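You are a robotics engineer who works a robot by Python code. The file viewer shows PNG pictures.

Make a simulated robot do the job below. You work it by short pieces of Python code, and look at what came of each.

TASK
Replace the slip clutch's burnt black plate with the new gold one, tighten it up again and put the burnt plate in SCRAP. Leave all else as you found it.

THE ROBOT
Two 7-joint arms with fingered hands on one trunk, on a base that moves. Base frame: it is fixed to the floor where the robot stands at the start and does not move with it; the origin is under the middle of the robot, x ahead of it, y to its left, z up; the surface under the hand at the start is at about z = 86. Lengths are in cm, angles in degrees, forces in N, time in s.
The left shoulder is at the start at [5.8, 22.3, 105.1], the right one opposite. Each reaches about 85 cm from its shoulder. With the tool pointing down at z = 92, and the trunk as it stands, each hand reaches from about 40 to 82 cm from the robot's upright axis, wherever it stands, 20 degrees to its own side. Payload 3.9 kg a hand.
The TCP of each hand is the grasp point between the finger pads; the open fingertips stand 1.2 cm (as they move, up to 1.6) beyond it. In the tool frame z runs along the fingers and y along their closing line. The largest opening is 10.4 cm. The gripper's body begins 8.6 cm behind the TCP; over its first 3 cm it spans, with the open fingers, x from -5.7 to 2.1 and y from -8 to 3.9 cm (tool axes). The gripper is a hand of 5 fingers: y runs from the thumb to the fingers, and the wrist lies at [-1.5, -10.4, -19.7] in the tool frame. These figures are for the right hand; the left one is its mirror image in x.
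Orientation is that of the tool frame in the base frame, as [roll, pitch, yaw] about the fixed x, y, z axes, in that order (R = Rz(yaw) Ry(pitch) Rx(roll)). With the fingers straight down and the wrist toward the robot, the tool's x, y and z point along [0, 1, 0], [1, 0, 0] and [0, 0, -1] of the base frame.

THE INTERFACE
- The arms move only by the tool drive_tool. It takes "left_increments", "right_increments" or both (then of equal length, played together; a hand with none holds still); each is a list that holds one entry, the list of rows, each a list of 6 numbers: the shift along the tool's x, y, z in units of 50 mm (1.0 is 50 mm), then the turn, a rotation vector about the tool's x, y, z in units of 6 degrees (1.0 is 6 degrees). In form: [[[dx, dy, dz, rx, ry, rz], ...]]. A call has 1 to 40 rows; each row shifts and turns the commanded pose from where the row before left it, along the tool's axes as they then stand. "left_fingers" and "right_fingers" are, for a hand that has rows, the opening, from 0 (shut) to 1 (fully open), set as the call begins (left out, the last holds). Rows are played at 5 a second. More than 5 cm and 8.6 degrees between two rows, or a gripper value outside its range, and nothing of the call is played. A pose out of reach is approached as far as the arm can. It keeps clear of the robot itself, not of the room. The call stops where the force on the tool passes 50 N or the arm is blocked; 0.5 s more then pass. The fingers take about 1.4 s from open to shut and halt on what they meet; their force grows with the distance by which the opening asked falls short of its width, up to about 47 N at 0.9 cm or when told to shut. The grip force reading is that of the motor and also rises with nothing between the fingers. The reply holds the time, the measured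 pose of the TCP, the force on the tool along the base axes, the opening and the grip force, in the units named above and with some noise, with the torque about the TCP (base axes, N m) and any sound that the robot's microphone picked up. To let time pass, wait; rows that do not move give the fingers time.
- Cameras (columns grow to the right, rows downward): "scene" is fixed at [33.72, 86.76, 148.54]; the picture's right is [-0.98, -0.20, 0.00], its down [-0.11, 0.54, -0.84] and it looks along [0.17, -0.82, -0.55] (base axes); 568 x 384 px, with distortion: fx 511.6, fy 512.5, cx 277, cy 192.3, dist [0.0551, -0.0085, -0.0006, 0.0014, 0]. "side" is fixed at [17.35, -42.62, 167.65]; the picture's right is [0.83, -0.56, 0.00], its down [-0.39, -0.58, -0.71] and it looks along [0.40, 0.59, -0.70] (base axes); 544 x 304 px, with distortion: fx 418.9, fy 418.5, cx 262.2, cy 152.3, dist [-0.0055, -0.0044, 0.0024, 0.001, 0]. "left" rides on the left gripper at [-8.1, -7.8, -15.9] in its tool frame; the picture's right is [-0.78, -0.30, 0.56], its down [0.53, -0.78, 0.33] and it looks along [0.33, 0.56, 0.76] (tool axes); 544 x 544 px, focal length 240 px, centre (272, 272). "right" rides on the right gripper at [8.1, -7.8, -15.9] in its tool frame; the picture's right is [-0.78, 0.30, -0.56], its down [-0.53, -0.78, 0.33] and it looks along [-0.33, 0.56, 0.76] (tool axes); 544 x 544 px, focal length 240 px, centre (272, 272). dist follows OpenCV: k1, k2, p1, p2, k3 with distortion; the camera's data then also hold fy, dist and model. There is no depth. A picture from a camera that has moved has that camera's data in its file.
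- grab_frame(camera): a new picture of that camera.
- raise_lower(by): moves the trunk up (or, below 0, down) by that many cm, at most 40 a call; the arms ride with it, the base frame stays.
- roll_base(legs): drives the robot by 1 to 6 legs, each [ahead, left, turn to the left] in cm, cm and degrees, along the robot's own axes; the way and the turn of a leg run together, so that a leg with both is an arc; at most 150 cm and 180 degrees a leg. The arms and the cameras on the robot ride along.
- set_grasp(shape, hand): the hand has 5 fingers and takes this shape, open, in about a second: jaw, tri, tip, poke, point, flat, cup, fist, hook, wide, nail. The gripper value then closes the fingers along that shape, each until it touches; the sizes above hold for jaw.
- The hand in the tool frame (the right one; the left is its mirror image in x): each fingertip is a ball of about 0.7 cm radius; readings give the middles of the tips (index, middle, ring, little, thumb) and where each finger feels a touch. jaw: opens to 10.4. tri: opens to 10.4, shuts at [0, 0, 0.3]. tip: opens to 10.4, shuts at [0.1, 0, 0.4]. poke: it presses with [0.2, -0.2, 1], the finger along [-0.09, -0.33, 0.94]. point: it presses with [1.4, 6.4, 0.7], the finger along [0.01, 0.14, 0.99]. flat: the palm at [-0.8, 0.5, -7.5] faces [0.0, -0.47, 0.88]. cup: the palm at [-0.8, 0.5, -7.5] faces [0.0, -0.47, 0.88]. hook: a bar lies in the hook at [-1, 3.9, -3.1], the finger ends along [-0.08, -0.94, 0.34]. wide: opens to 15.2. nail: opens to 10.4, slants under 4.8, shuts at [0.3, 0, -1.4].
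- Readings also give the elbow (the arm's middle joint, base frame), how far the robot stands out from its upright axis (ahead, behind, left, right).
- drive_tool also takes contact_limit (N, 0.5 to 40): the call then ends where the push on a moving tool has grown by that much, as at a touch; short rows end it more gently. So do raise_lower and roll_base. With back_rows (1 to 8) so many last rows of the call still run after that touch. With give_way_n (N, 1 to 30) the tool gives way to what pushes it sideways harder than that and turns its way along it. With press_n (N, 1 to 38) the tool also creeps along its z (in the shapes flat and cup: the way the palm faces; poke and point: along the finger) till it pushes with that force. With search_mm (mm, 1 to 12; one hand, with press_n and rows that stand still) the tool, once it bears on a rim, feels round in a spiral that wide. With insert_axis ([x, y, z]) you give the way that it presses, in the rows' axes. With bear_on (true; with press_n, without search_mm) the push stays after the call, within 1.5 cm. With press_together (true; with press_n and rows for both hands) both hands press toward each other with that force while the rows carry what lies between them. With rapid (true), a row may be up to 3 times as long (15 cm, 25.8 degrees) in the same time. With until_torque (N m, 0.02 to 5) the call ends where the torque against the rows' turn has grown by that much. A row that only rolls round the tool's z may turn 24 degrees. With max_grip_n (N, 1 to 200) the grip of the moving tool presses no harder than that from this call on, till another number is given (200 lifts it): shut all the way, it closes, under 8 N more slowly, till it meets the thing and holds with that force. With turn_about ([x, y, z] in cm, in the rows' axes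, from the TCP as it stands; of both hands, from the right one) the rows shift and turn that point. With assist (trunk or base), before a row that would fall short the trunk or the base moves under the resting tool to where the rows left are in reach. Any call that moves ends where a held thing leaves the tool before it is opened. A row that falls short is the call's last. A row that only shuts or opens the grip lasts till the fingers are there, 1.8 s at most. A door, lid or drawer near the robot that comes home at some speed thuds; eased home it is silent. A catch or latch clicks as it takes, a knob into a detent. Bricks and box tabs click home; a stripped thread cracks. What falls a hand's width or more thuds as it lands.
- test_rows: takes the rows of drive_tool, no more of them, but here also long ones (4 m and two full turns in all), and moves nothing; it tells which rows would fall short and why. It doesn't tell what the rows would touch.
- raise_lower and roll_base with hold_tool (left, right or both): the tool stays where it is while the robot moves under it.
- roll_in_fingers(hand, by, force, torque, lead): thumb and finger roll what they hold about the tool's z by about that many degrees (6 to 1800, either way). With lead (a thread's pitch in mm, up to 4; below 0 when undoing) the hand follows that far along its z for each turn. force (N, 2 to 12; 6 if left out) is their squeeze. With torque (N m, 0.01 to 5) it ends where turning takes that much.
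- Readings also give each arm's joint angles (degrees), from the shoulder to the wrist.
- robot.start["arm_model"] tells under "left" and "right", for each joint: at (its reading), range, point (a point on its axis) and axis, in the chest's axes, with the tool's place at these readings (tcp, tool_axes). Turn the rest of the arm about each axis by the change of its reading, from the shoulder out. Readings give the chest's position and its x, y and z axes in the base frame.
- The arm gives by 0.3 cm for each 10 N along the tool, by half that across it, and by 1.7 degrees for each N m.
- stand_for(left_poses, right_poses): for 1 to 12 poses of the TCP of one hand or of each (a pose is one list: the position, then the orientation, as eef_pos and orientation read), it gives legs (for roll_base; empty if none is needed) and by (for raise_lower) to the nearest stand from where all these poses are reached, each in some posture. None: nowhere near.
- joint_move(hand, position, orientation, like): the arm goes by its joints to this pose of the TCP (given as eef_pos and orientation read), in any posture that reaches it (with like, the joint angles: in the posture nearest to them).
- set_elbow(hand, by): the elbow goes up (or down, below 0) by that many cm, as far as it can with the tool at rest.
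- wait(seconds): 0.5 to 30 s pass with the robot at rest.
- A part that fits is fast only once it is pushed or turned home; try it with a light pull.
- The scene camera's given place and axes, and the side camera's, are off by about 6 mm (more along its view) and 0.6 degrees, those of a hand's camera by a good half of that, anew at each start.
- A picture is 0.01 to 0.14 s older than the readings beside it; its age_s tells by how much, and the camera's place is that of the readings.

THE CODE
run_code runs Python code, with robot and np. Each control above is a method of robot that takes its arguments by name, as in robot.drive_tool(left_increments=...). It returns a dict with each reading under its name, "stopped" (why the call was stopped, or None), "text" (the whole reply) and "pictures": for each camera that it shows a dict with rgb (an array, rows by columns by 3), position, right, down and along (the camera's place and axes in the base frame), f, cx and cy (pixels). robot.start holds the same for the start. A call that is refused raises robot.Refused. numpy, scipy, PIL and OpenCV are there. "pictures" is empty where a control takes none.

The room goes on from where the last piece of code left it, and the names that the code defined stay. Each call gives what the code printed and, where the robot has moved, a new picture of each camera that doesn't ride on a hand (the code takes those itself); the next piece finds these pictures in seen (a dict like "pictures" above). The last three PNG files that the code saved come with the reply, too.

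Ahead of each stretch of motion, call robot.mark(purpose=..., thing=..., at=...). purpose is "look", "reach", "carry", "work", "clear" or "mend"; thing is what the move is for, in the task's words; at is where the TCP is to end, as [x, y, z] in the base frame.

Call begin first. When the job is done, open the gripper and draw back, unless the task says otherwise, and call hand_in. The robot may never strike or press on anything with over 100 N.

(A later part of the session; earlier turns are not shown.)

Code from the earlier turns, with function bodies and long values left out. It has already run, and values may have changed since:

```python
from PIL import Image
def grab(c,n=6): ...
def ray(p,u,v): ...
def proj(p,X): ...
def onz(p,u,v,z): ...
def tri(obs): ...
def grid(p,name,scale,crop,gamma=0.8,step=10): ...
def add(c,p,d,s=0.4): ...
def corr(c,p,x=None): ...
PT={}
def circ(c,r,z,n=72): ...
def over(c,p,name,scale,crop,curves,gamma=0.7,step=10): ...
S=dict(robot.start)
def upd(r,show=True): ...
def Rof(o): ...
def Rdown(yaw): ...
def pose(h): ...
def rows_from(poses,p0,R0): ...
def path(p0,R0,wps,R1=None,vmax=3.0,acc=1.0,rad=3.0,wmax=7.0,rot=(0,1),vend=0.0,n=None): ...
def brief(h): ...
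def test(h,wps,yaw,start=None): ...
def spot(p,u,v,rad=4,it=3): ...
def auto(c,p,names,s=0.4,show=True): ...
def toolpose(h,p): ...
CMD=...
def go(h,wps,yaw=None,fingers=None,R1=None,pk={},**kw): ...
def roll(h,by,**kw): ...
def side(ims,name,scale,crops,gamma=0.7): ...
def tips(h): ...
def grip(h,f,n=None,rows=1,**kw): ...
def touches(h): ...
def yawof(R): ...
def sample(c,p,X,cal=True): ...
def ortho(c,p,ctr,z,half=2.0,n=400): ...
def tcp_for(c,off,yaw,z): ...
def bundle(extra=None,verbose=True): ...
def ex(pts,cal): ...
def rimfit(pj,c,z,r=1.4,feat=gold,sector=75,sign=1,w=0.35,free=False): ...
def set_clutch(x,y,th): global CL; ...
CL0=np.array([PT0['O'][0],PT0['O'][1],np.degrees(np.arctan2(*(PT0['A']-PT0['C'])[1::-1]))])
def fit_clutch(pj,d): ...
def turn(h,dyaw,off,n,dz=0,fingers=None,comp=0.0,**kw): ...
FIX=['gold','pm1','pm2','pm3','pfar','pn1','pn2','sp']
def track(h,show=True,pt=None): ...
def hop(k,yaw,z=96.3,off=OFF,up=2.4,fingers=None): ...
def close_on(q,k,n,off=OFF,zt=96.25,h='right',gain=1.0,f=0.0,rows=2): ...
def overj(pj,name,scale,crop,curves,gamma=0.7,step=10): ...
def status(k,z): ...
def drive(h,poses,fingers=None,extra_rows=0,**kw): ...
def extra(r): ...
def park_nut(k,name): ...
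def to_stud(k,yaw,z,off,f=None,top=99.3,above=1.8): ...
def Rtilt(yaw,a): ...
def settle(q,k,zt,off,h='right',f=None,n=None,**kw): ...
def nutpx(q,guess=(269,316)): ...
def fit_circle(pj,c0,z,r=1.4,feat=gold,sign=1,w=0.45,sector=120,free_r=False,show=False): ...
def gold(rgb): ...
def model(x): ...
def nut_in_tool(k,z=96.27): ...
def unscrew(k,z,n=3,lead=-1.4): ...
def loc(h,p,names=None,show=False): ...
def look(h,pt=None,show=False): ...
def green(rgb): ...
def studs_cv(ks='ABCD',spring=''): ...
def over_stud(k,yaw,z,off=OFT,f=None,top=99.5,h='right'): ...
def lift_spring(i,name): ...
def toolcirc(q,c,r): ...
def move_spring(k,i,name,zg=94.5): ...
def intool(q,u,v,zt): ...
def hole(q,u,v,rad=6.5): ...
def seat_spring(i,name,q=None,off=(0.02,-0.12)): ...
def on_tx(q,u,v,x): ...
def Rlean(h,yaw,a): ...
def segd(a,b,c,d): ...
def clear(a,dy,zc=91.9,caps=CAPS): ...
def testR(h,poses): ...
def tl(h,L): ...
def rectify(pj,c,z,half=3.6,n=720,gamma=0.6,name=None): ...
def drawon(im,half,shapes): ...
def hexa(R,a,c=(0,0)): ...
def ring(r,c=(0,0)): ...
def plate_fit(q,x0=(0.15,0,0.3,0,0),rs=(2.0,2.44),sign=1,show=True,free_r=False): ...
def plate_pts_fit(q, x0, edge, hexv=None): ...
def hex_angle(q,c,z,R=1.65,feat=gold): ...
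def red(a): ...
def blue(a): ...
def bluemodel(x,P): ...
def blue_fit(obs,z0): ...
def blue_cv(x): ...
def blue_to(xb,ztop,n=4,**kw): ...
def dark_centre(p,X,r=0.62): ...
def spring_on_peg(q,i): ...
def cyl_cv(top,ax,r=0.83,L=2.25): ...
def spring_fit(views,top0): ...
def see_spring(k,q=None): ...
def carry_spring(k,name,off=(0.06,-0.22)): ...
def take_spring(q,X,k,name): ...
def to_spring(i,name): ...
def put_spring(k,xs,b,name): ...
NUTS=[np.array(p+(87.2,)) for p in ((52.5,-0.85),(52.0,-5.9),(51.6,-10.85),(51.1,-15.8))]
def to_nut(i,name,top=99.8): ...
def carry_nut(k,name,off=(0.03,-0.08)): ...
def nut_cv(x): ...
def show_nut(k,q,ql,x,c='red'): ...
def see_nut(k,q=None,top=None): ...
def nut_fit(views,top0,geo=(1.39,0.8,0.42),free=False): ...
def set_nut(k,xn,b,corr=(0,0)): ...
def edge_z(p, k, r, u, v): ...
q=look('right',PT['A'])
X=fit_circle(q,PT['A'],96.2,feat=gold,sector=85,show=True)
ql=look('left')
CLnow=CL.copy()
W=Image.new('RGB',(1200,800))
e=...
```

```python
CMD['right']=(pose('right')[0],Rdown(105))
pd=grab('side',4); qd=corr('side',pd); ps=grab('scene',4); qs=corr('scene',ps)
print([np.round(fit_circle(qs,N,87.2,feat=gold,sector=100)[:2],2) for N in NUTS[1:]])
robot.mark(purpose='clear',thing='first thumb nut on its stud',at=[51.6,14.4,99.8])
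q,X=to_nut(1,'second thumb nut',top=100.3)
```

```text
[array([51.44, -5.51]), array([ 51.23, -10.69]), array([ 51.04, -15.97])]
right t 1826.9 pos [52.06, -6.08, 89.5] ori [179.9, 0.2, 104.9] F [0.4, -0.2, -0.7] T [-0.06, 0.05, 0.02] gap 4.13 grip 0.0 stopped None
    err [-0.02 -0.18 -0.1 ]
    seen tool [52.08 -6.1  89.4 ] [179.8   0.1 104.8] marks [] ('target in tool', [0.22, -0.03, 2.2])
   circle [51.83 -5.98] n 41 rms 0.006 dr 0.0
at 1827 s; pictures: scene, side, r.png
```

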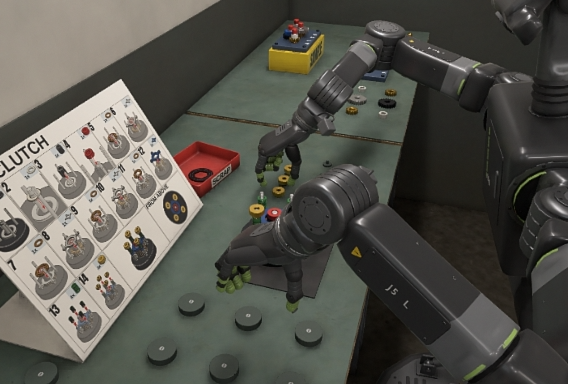

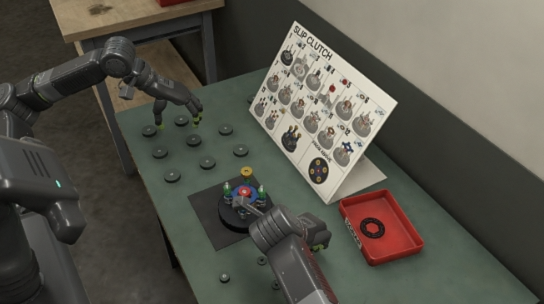

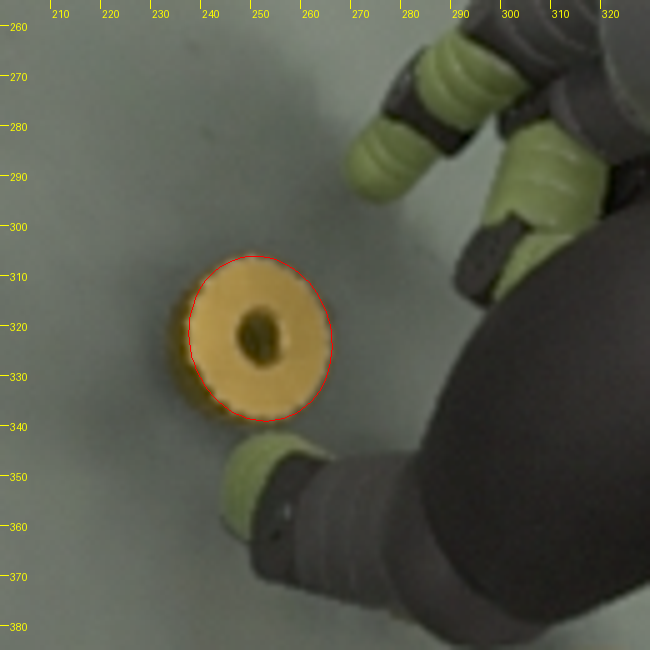

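```python
def take_nut(q,X,k,name):
    r=settle(q,X,87.42,(0.03,-0.08),contact_limit=3)
    q=look('right',X); X=fit_circle(q,X,87.2,feat=gold,sector=85,show=True); e=q['tR'].T@(X-q['tp'])
    if np.hypot(e[0],e[1])>0.6: print('nut not between the fingers',e); overj(q,'r.png',3,(150,200,400,450),[]); return None
    r=close_on(q,X,8,off=(0.03,-0.08),zt=87.28,f=0.0,rows=2,gain=0.7)
    if not(S['right_grasp_force']>4 and S['right_finger_gap']>1.6): print('no grip'); return None
    return carry_nut(k,name)
q=take_nut(q,X,'C','second thumb nut')
if q: xn,b=see_nut('C',q)
```

```text
right t 1828.3 pos [51.96, -5.89, 87.63] ori [179.8, 0.2, 105.0] F [0.6, -0.7, -0.1] T [-0.01, -0.03, -0.01] gap 4.13 grip 0.1 stopped None
    err [ 0.04 -0.09  0.01]
    seen tool [51.87 -5.9  87.49] [179.8   0.3 104.9] marks [] ('target in tool', [-0.07, -0.06, 0.29])
   circle [51.78 -5.86] n 41 rms 0.015 dr 0.0
right t 1829.4 pos [51.96, -5.9, 87.41] ori [179.8, 0.2, 105.0] F [0.5, -0.4, 0.6] T [-0.01, -0.02, 0.0] gap 1.96 grip 8.5 stopped None
    err [ 0.05 -0.13  0.  ]
    tips [-0.03, 1.77, 0.47] [-0.04, -2.04, 0.32] touch ['right_touch: [[0.08, 1.28, 0.48], -, -, -, [0.06, -1.41, 0.29]]'] ['right_mean force: [0.0, 0.09, 0.41]']
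right t 1833.3 pos [46.48, 8.31, 97.8] ori [179.8, 0.2, 105.0] F [-0.3, 0.2, -1.3] T [-0.01, -0.02, 0.02] gap 2.17 grip 7.9 stopped None
    err [ 0.04 -0.   -0.2 ]
    tips [0.05, 1.73, 0.34] [-0.04, -2.04, 0.32] touch ['right_touch: [[-0.01, 1.38, 0.41], -, -, -, [0.05, -1.37, 0.25]]'] []
    seen tool [46.48  8.4  97.76] [179.8   0.2 105. ] marks ['gold', 'pfar'] ('target in tool', [-0.03, -0.15, 1.66])
    seen tool [45.07 35.82 98.63] [-179.7   -0.2   65.2] marks ['gold', 'pm1', 'pm2', 'pm3', 'pn1', 'pn2'] 
   nut top [ 0.03  0.17 97.77] bottom [-0.    0.11  0.47] tilt [1.4 3.1]
at 1833 s; pictures: scene, side, w.png
```

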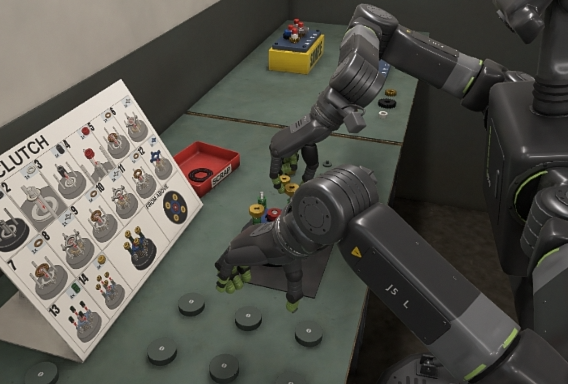

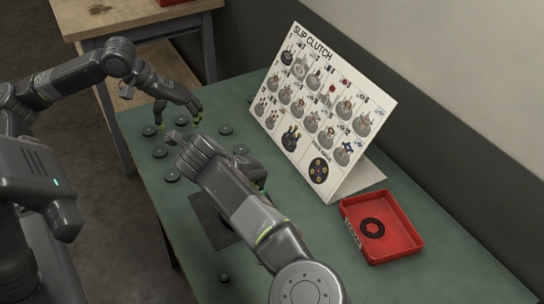

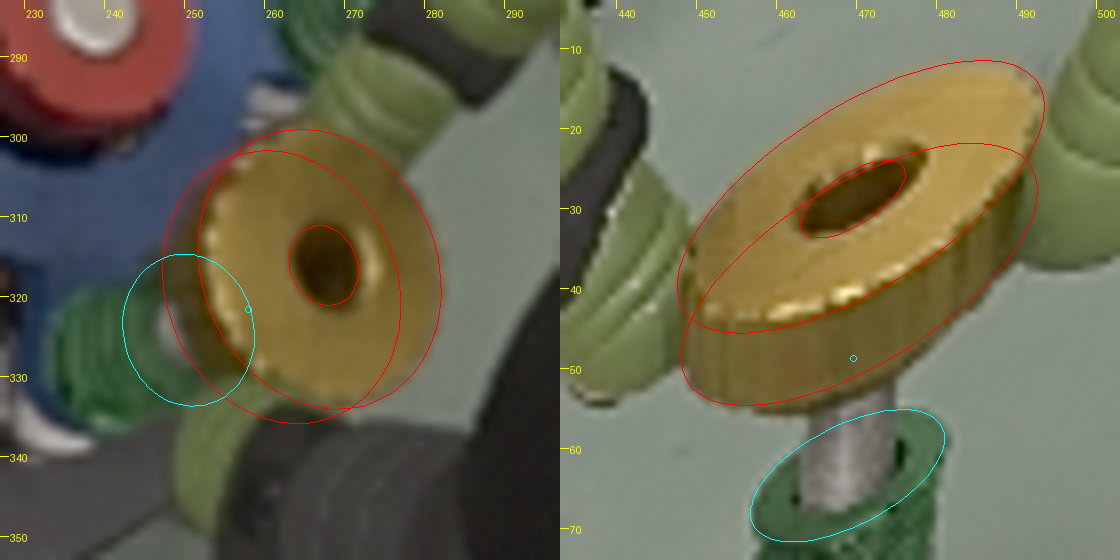

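```python
def set_nut(k,xn,b,corr=(0,0)):
    p0,R0=CMD['right']; eb=b-PT[k]+[corr[0],corr[1],0]
    w1=p0-[eb[0],eb[1],max(eb[2]-0.2,0.05)]; w2=np.r_[w1[:2],p0[2]-(xn[2]-96.62)-0.3]
    r=drive('right',path(p0,R0,[w1],n=3,vmax=0.3,acc=0.3)+path(w1,R0,[w2],vmax=0.13,acc=0.1,vend=0.1),contact_limit=3); tips('right')
    return see_nut(k)
xn,b=set_nut('C',xn,b,(0.0,-0.02))
```

```text
right t 1836.6 pos [46.56, 8.15, 96.72] ori [179.8, 0.2, 105.0] F [0.2, 0.2, 1.2] T [0.01, 0.02, -0.01] gap 2.13 grip 8.1 stopped stopped in row 13 (right hand): the force on the tool changed by as much as was asked; the commanded pose now lies on the row's line, as far along as the tool got
    tips [-0.03, 1.87, 0.44] [-0.07, -1.87, 0.32] touch ['right_touch: [[0.05, 1.24, 0.37], -, -, -, [0.03, -1.35, 0.34]]'] []
    seen tool [46.42  8.19 96.62] [179.8   0.1 105. ] marks ['gold', 'pfar'] ('target in tool', [0.15, -0.03, 0.52])
    seen tool [45.07 35.83 98.61] [-179.7   -0.2   65.2] marks ['gold', 'pm1', 'pm2', 'pm3', 'pn1', 'pn2'] 
   nut top [ 0.04 -0.03 96.65] bottom [ 0.   -0.1  -0.65] tilt [1.7 3. ]
at 1837 s; pictures: scene, side, w.png
```

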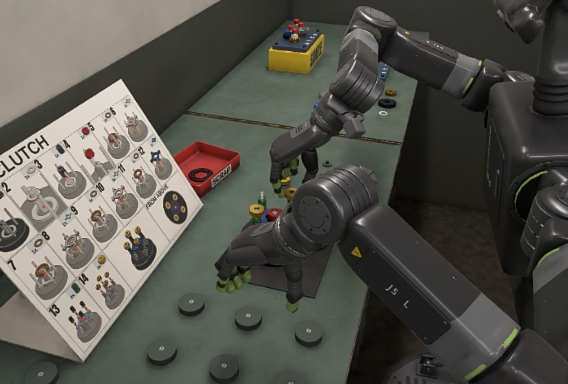

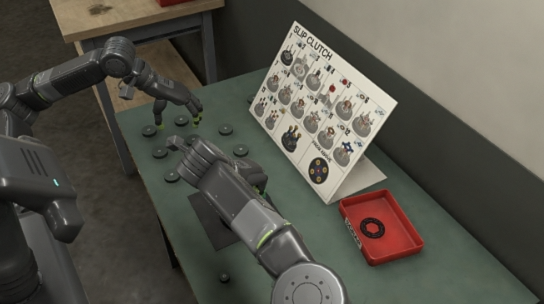

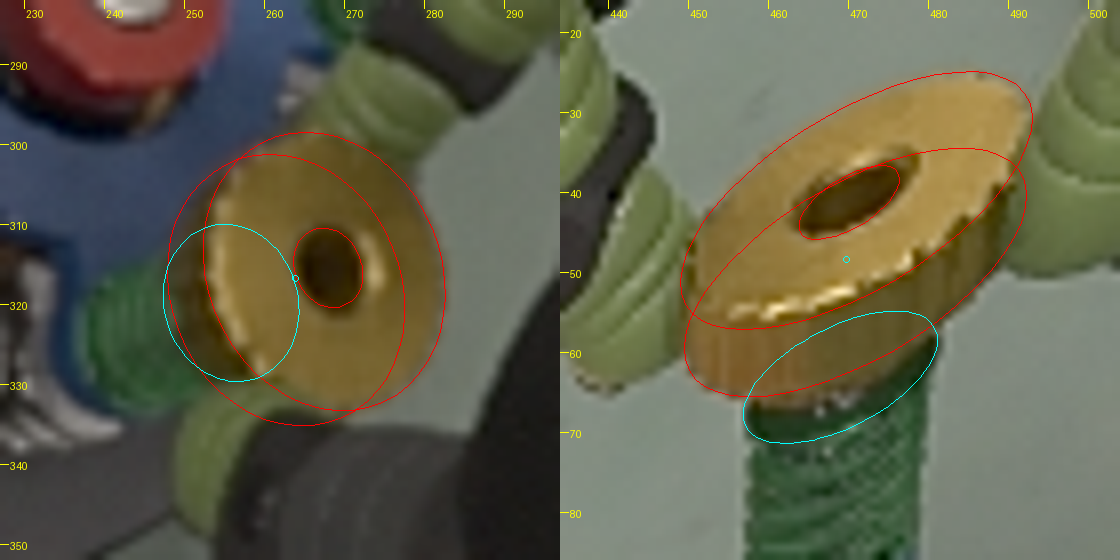

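```python
robot.mark(purpose='work',thing='second thumb nut, run down its stud',at=[float(PT['C'][0]),float(PT['C'][1]),96.3])
def state(ks='ABCD',z=96.27):
    pl=grab('left',3); ql,tp,tR=loc('left',pl,FIX); ql['rgb']=pl['rgb']
    print('   tops',[(k,rimfit(ql,PT[k],z)) for k in ks])
    overj(ql,'l.png',6,(340,15,510,175),[(PT[k],'cyan') for k in 'ABCDO']+[(circ(PT[k],1.39,96.26),'red') for k in ks]); return ql
r=roll('right',1020,lead=1.25)
ql=state('AC',96.3)
```

```text
right t 1884.3 pos [46.58, 7.99, 96.26] ori [179.8, 0.2, 104.9] F [-0.4, -0.9, 0.0] T [0.02, 0.0, 0.03] gap 2.77 grip 0.1 stopped None
    ['fingers rolled: 1019.0', 'strokes: 24']
    tips [0.41, 2.23, 0.5] [-0.46, -2.31, 0.27]
   tops [('A', (96.31, 20)), ('C', (96.251, 19))]
at 1884 s; pictures: scene, side, l.png
```

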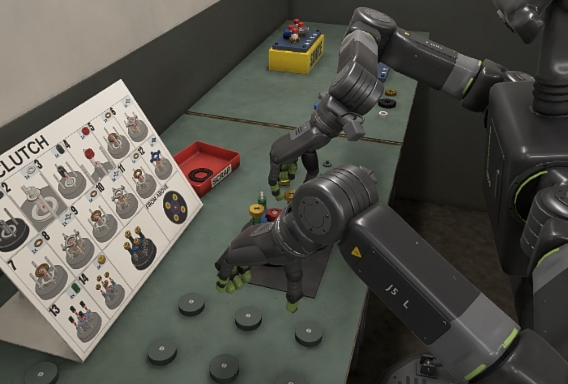

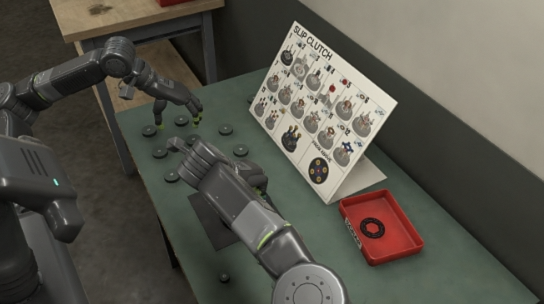

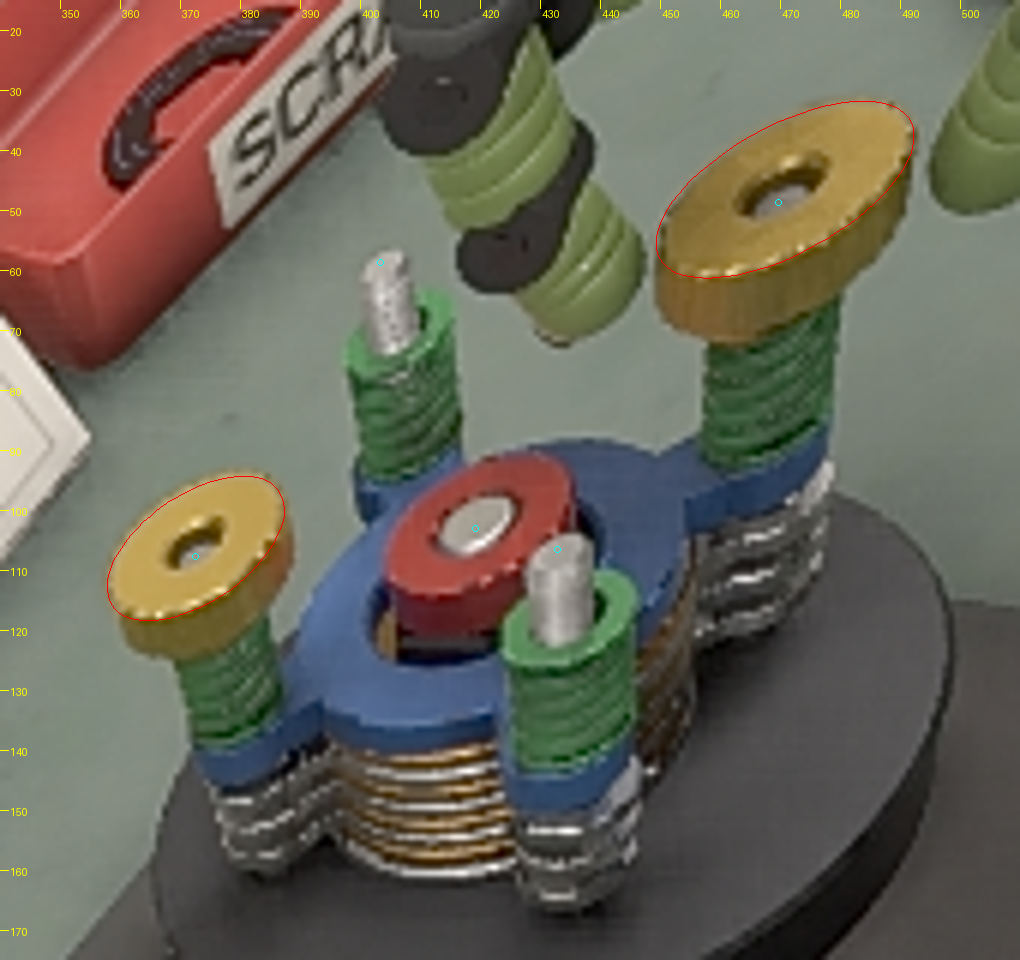

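```python
q=look('right',PT['C']); X=fit_circle(q,PT['C'],96.25,feat=gold,sector=85,show=True); print('nut in tool',np.round(q['tR'].T@(X-q['tp']),2))
r=roll('right',300,lead=1.25,torque=0.09); print(r['stopped'])
ql=state('AC',96.27)
```

```text
seen tool [46.39  8.11 96.33] [179.9   0.2 104.8] marks ['gold', 'pfar'] ('target in tool', [0.22, 0.03, 0.23])
   circle [46.34  8.28] n 41 rms 0.017 dr 0.0
nut in tool [ 0.18 -0.    0.08]
right t 1911.7 pos [46.45, 8.02, 96.13] ori [179.8, 0.4, 62.2] F [0.8, 0.6, 0.9] T [0.03, 0.01, 0.01] gap 3.08 grip 0.1 stopped the twist at the wrist rose to the torque asked for
    ['fingers rolled: 174.0', 'strokes: 6']
    tips [-0.03, 2.19, 0.39] [-0.18, -2.26, 0.26]
the twist at the wrist rose to the torque asked for
   tops [('A', (96.296, 19)), ('C', (96.184, 17))]
at 1912 s; pictures: scene, side, l.png
```

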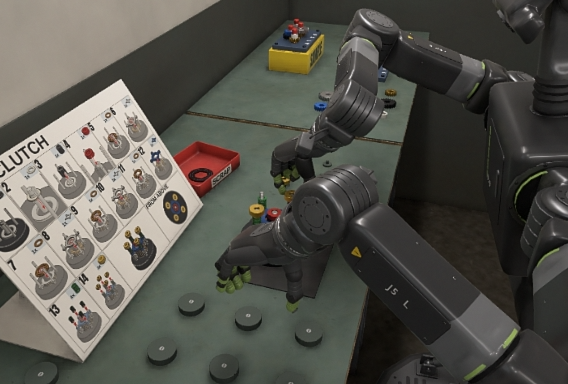

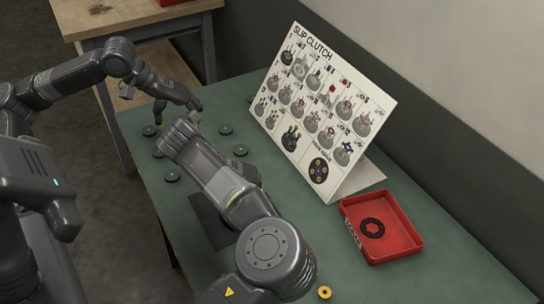

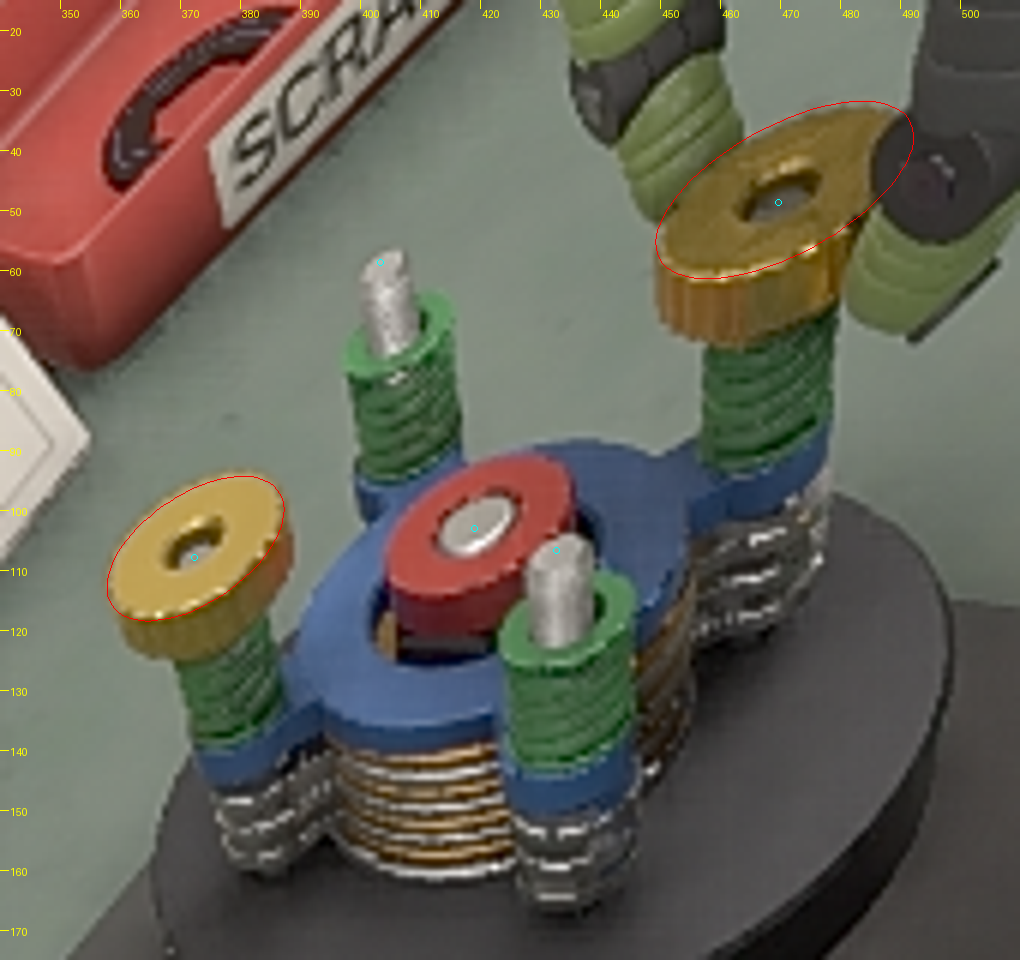

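```python
CMD['right']=(pose('right')[0],Rdown(62.2))
robot.mark(purpose='clear',thing='second thumb nut on its stud',at=[46.4,8.1,99.8])
def to_nut(i,name,top=100.3):
    N=NUTS[i]; robot.mark(purpose='reach',thing=name+' on the bench',at=[float(N[0]),float(N[1]),87.3])
    p0=CMD['right'][0]; t=tcp_for(N,(0.02,-0.08),105,89.6)
    r=go('right',[[p0[0],p0[1],top],[t[0],t[1]+1.0,98.5],t],105,fingers=0.40,pk=dict(vmax=2.6,acc=0.4,rad=2.2,rot=(0.15,0.85)),extra_rows=1)
    q=look('right',N); X=fit_circle(q,N,87.2,feat=gold,sector=85,show=True)
    overj(q,'r.png',4,(180,235,350,405),[(circ(X,1.4,87.2),'red')])
    return q,X
q,X=to_nut(2,'third thumb nut')
```

```text
right t 1915.9 pos [51.64, -10.79, 89.76] ori [180.0, 0.5, 105.0] F [0.5, -0.1, 0.1] T [-0.01, -0.01, -0.04] gap 4.09 grip 0.1 stopped None
    err [-0.04  0.06  0.16]
    seen tool [ 51.47 -10.68  89.79] [179.8   0.5 104.9] marks [] ('target in tool', [-0.18, 0.08, 2.59])
   circle [ 51.53 -10.8 ] n 41 rms 0.005 dr 0.0
at 1916 s; pictures: scene, side, r.png
```

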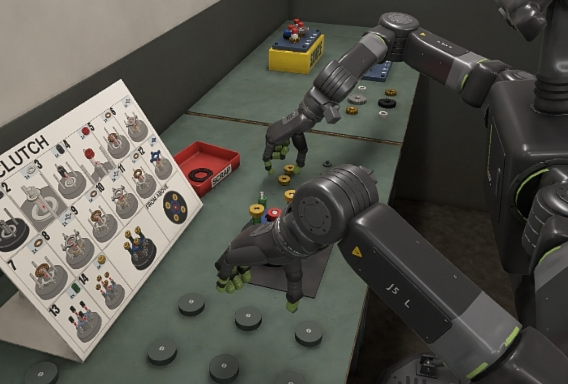

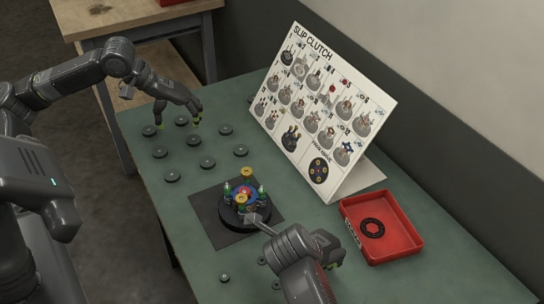

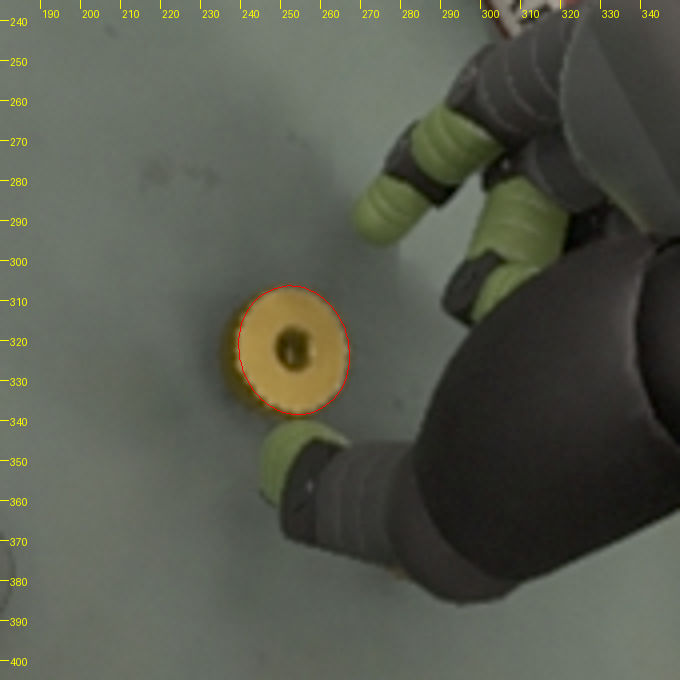

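```python
q=take_nut(q,X,'D','third thumb nut')
if q: xn,b=see_nut('D',q)
```

```text
right t 1917.6 pos [51.93, -11.08, 87.43] ori [180.0, 0.5, 105.0] F [0.1, 1.0, 0.0] T [-0.02, 0.0, 0.01] gap 4.09 grip 0.0 stopped None
    err [ 0.1 -0.1  0.2]
    seen tool [ 51.63 -11.06  87.36] [179.9   0.4 104.9] marks [] ('target in tool', [0.27, -0.03, 0.16])
   circle [ 51.41 -10.91] n 41 rms 0.012 dr 0.0
right t 1918.6 pos [51.84, -10.91, 87.36] ori [180.0, 0.5, 105.0] F [0.4, -0.3, 0.4] T [0.0, -0.02, -0.01] gap 2.2 grip 7.2 stopped None
    err [ 0.11 -0.03  0.21]
    tips [0.01, 1.82, 0.46] [0.05, -2.05, 0.36] touch ['right_touch: [[0.07, 1.26, 0.42], -, -, -, [0.09, -1.42, 0.29]]'] ['right_mean force: [0.08, -0.11, 0.04]']
right t 1923.4 pos [45.93, 13.94, 97.94] ori [180.0, 0.5, 105.0] F [-0.9, 0.0, -0.2] T [-0.01, -0.03, -0.01] gap 2.59 grip 7.7 stopped None
    err [-0.1  -0.02 -0.06]
    tips [0.1, 1.69, 0.43] [0.02, -1.96, 0.11] touch ['right_touch: [[0.13, 1.28, 0.42], -, -, -, [0.03, -1.41, 0.2]]'] []
    seen tool [45.9  13.94 97.85] [180.    0.4 104.9] marks ['gold', 'pm1', 'pfar'] ('target in tool', [0.02, 0.05, 1.75])
    seen tool [45.07 35.82 98.63] [-179.7   -0.2   65.2] marks ['gold', 'pm1', 'pm2', 'pm3', 'pn1', 'pn2'] 
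   nut top [-0.12  0.11 97.9 ] bottom [-0.16  0.02  0.6 ] tilt [1.6 4.2]
at 1923 s; pictures: scene, side, w.png
```

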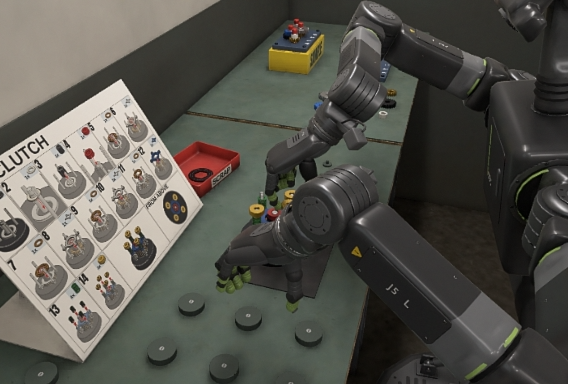

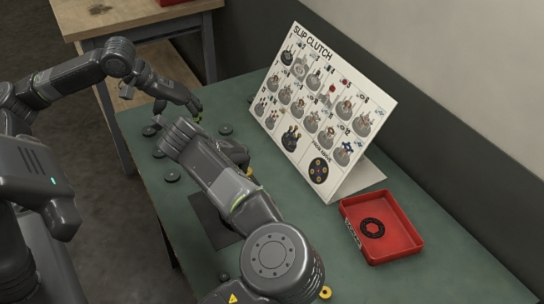

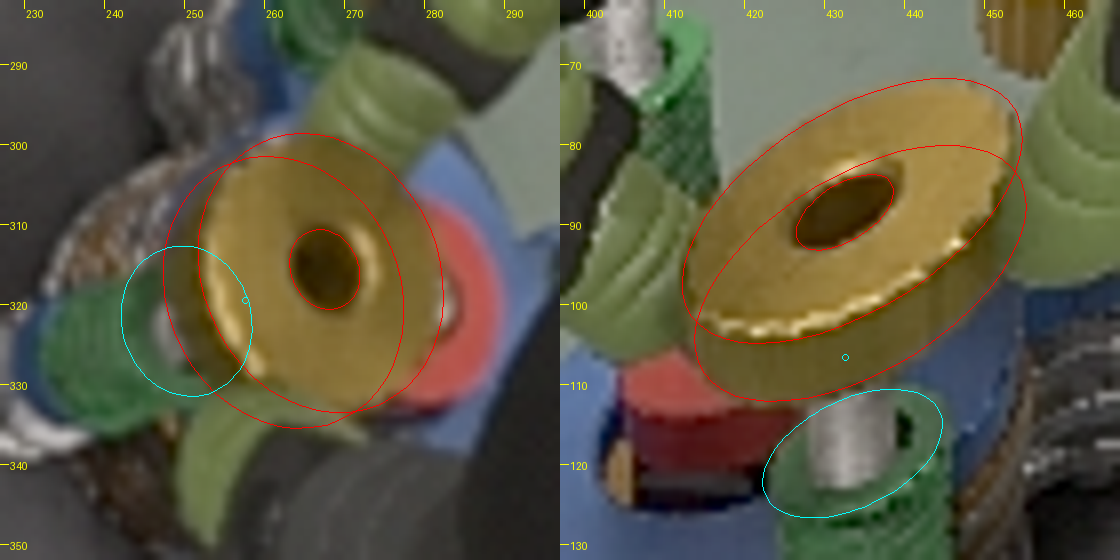

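```python
xn,b=set_nut('D',xn,b,(0.03,0.06))
if xn[2]<96.8 and np.hypot(*(xn[:2]-PT['D'][:2]))<0.22:
    robot.mark(purpose='work',thing='third thumb nut, run down its stud',at=[float(PT['D'][0]),float(PT['D'][1]),96.3])
    r=roll('right',1020,lead=1.25); ql=state('ACD',96.27)
```

```text
right t 1926.3 pos [46.11, 13.75, 96.52] ori [180.0, 0.5, 104.9] F [-0.5, -0.2, 2.2] T [0.01, 0.0, 0.0] gap 2.55 grip 7.8 stopped None
    err [-0.05 -0.12  0.1 ]
    tips [0.1, 1.69, 0.43] [0.05, -1.97, 0.31] touch ['right_touch: [[0.15, 1.26, 0.37], -, -, -, [-0.01, -1.51, 0.39]]'] []
    seen tool [46.09 13.82 96.54] [179.9   0.4 104.9] marks ['gold', 'pm1', 'pfar'] ('target in tool', [0.18, -0.11, 0.43])
    seen tool [45.05 35.82 98.63] [-179.7   -0.2   65.2] marks ['gold', 'pm1', 'pm2', 'pm3', 'pn1', 'pn2'] 
   nut top [-0.04  0.04 96.73] bottom [-0.07 -0.   -0.57] tilt [1.6 1.9]
right t 1975.9 pos [46.29, 13.78, 96.19] ori [180.0, 0.5, 104.9] F [0.4, -0.7, -0.3] T [-0.02, -0.01, -0.02] gap 3.26 grip 0.0 stopped None
    ['fingers rolled: 1019.0', 'strokes: 25']
    tips [0.78, 2.08, 0.4] [-0.65, -2.19, 0.33]
   tops [('A', (96.279, 6)), ('C', (96.22, 13)), ('D', (96.172, 13))]
at 1976 s; pictures: scene, side, w.png, l.png
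```

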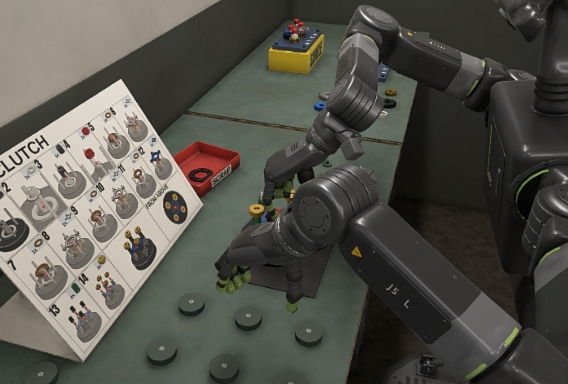

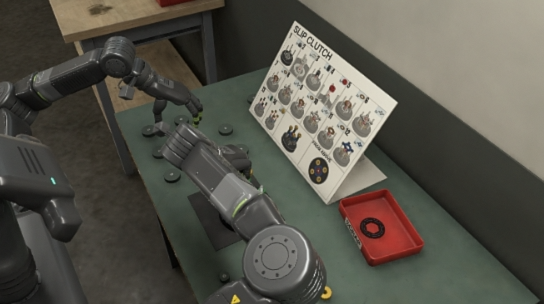

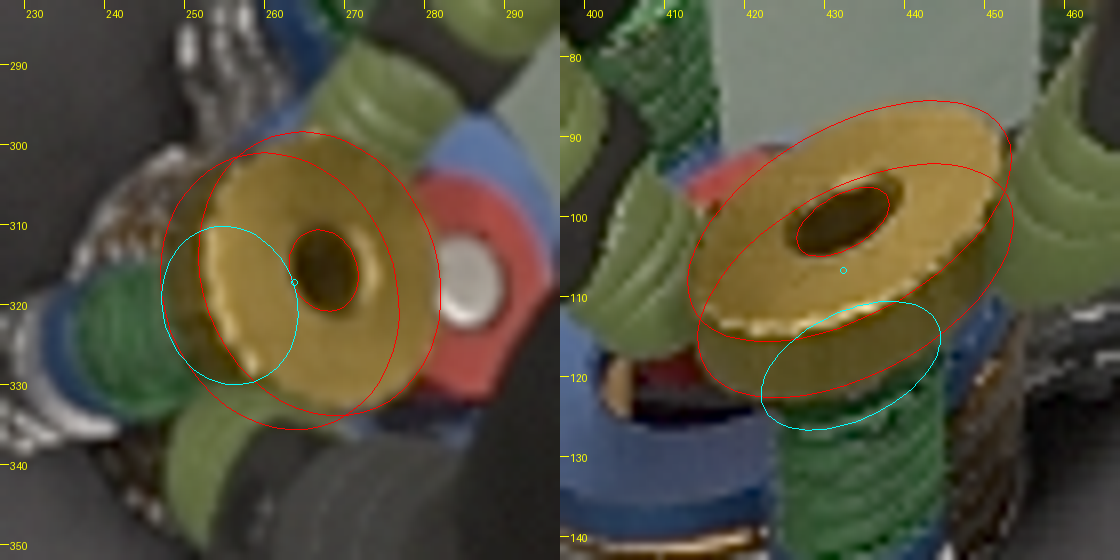

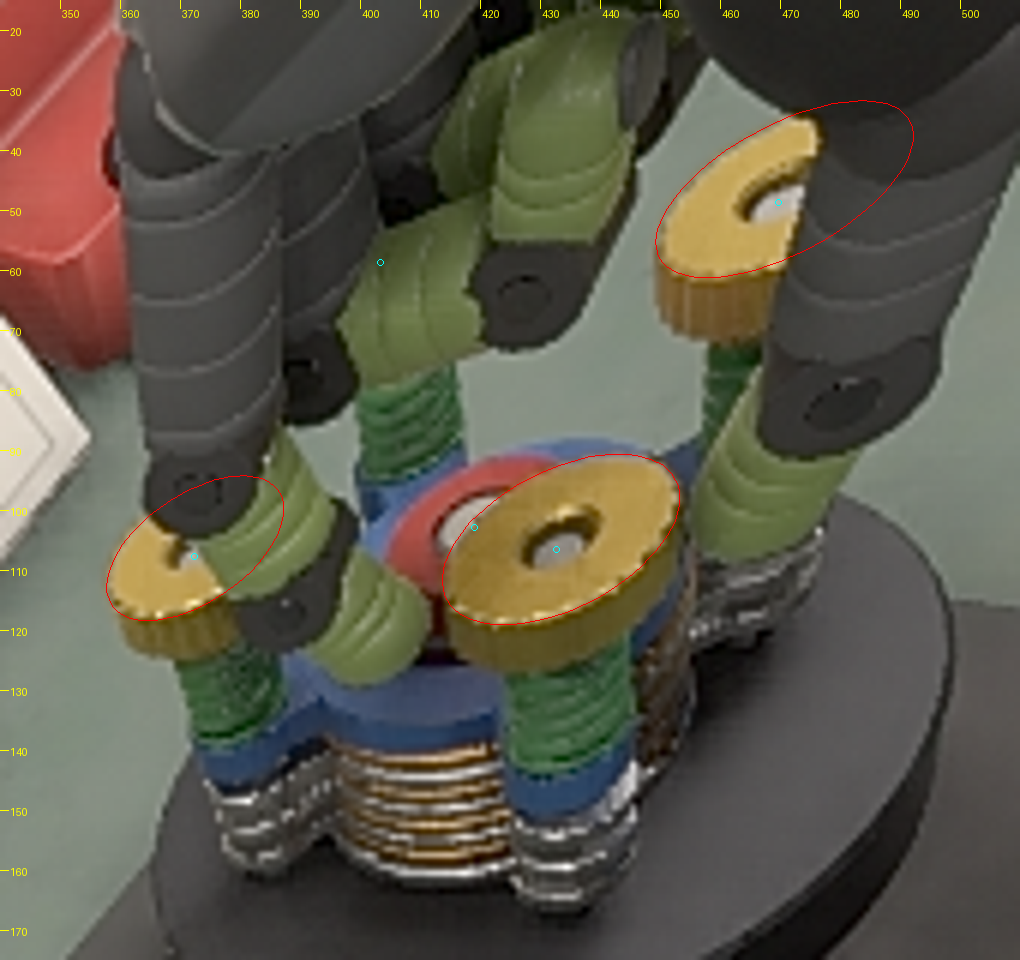

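```python
r=roll('right',300,lead=1.25,torque=0.09); print(r['stopped'])
ql=state('ACD',96.25)
```

```text
right t 2012.8 pos [46.2, 13.57, 96.0] ori [-179.7, 0.3, 107.1] F [0.1, -0.4, 1.1] T [-0.02, 0.02, 0.04] gap 3.16 grip 0.1 stopped the twist at the wrist rose to the torque asked for
    ['fingers rolled: 207.0', 'strokes: 7']
    tips [-0.08, 2.31, 0.45] [0.01, -2.45, 0.31]
the twist at the wrist rose to the torque asked for
   tops [('A', (96.278, 14)), ('C', (96.216, 14)), ('D', (96.131, 11))]
at 2013 s; pictures: scene, side, l.png
```

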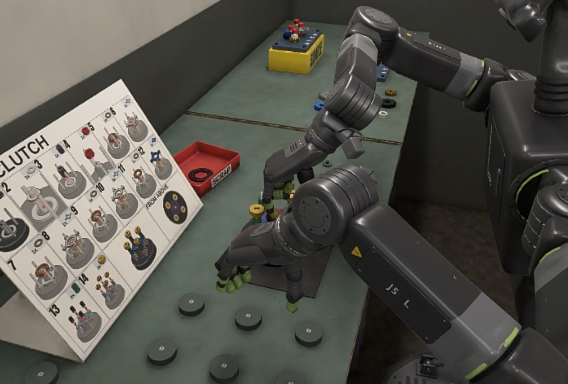

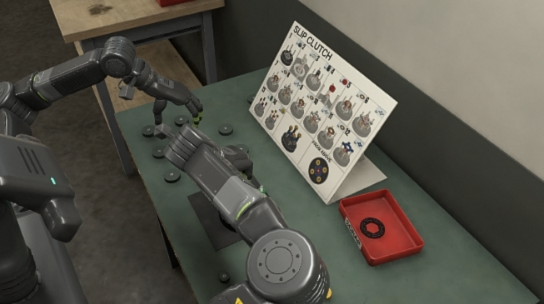

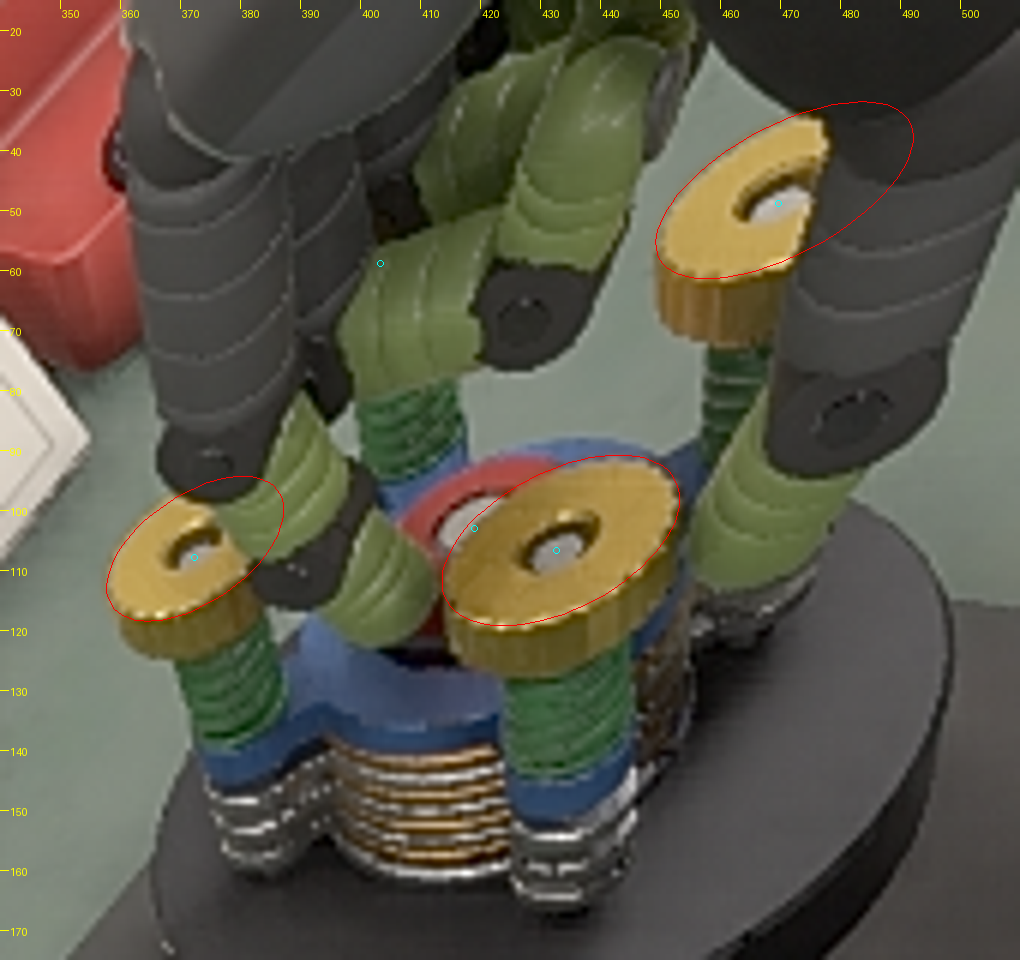

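```python
CMD['right']=(pose('right')[0],Rdown(107))
robot.mark(purpose='clear',thing='third thumb nut on its stud',at=[46.1,13.7,99.8])
def to_nut(i,name,top=100.6):
    N=NUTS[i]; robot.mark(purpose='reach',thing=name+' on the bench',at=[float(N[0]),float(N[1]),87.3])
    p0=CMD['right'][0]; t=tcp_for(N,(0.02,-0.08),105,89.6)
    r=go('right',[[p0[0],p0[1],top],[t[0],t[1]+3.0,98.5],t],105,fingers=0.37,pk=dict(vmax=2.6,acc=0.4,rad=2.2,rot=(0.15,0.85)),extra_rows=1)
    q=look('right',N); X=fit_circle(q,N,87.2,feat=gold,sector=85,show=True)
    overj(q,'r.png',4,(180,235,350,405),[(circ(X,1.4,87.2),'red')])
    return q,X
q,X=to_nut(3,'fourth thumb nut')
ql=state('ACD',96.25)
```

```text
right t 2017.5 pos [51.44, -15.82, 89.83] ori [-179.9, 0.2, 105.2] F [-0.4, 0.5, 0.5] T [0.02, 0.0, 0.01] gap 3.82 grip 0.1 stopped None
    err [ 0.26 -0.02  0.23]
    seen tool [ 51.33 -15.86  89.77] [-179.9    0.3  105.2] marks [] ('target in tool', [0.13, -0.2, 2.57])
   circle [ 51.06 -15.96] n 41 rms 0.007 dr 0.0
   tops [('A', (96.289, 19)), ('C', (96.222, 20)), ('D', (96.156, 10))]
at 2018 s; pictures: scene, side, r.png, l.png
```

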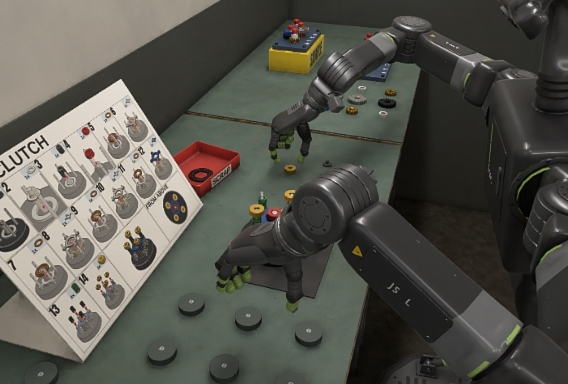

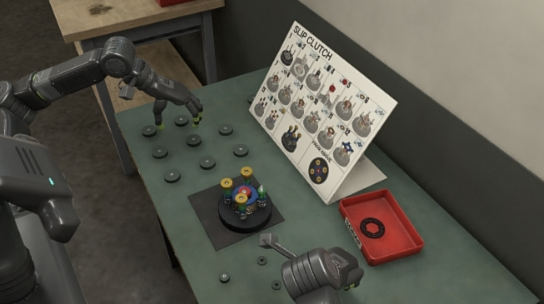

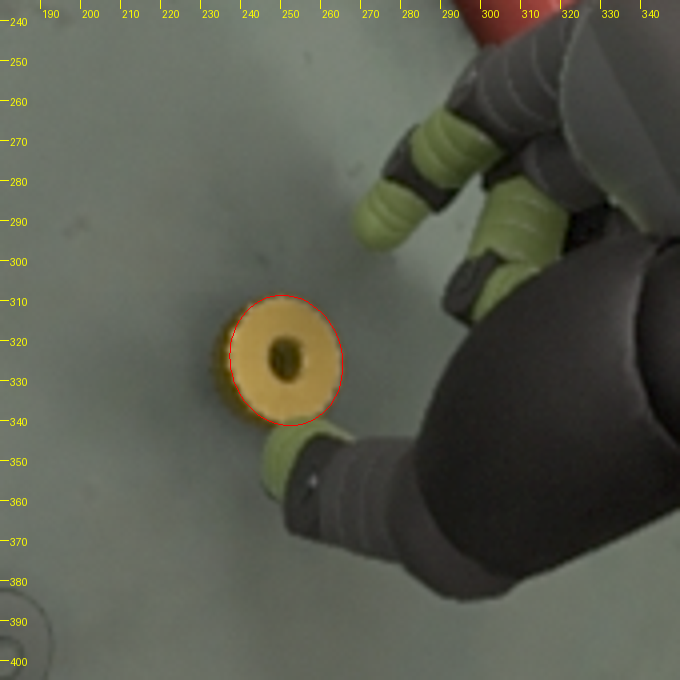

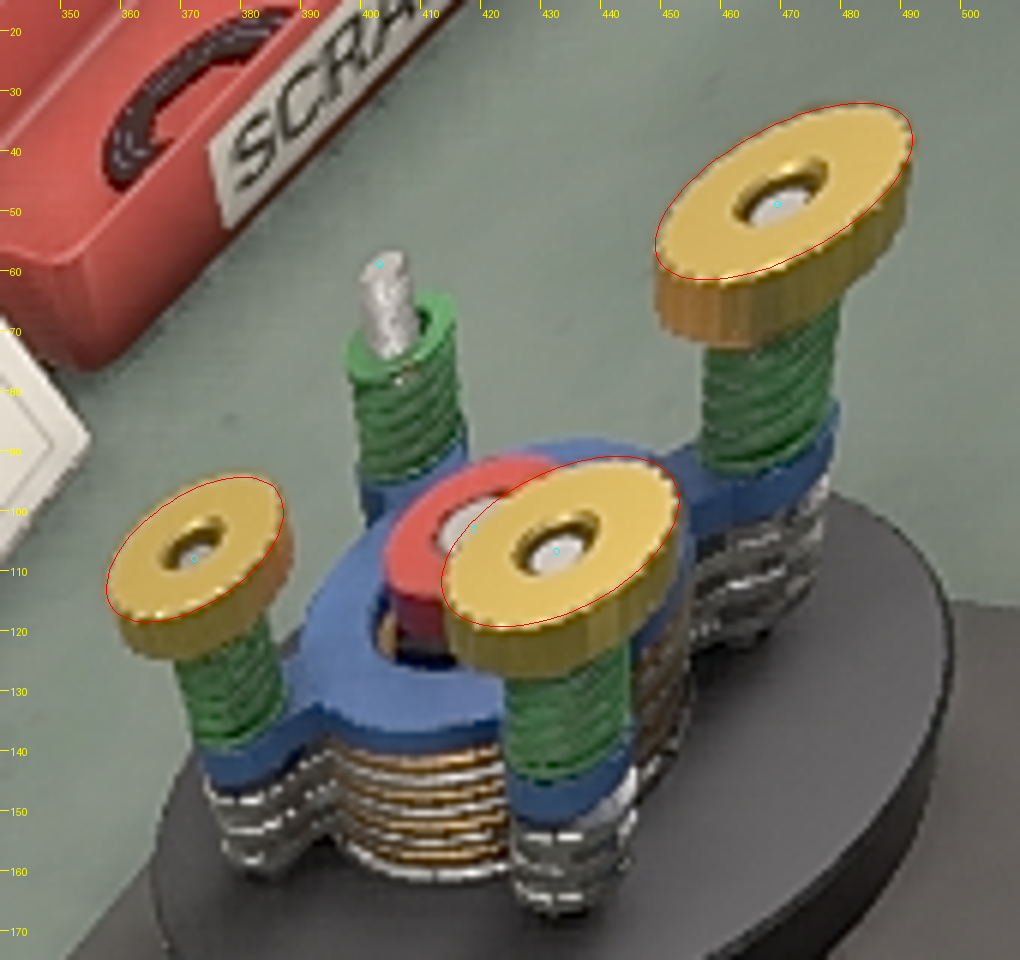

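```python
q=take_nut(q,X,'B','fourth thumb nut')
if q: xn,b=see_nut('B',q)
```

```text
right t 2019.0 pos [51.07, -15.96, 87.35] ori [-179.9, 0.2, 105.2] F [0.1, -0.2, -0.1] T [0.0, -0.02, 0.02] gap 3.82 grip 0.1 stopped None
    err [ 0.07 -0.05  0.1 ]
    seen tool [ 51.1  -15.99  87.18] [-179.9    0.3  105.2] marks [] ('target in tool', [0.03, -0.03, -0.02])
   circle [ 51.09 -15.82] n 41 rms 0.012 dr 0.0
right t 2020.1 pos [51.2, -15.88, 87.48] ori [-179.9, 0.2, 105.2] F [1.0, -0.6, -0.1] T [-0.02, 0.03, -0.04] gap 2.45 grip 8.5 stopped None
    err [ 0.15 -0.08  0.13]
    tips [0.04, 1.91, 0.38] [0.01, -1.95, 0.26] touch ['right_touch: [[0.04, 1.36, 0.42], -, -, -, [-0.07, -1.28, 0.29]]'] ['right_mean force: [-0.16, -0.3, -0.06]']
right t 2025.1 pos [52.13, 8.66, 97.89] ori [-179.9, 0.2, 105.2] F [-0.6, -1.0, -0.9] T [0.0, 0.03, 0.03] gap 2.52 grip 7.4 stopped None
    err [ 0.05 -0.07 -0.11]
    tips [-0.03, 1.92, 0.39] [0.0, -1.77, 0.35] touch ['right_touch: [[0.03, 1.35, 0.41], -, -, -, [0.11, -1.3, 0.29]]'] []
    seen tool [52.15  8.62 97.86] [-179.9    0.2  105.2] marks ['gold', 'pfar'] ('target in tool', [0.16, -0.11, 1.76])
    seen tool [45.06 35.82 98.63] [-179.7   -0.2   65.2] marks ['gold', 'pm1', 'pm2', 'pm3', 'pn1', 'pn2'] 
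   nut top [ 0.15  0.09 97.75] bottom [ 0.13 -0.05  0.46] tilt [1.1 6.7]
at 2025 s; pictures: scene, side, w.png
```

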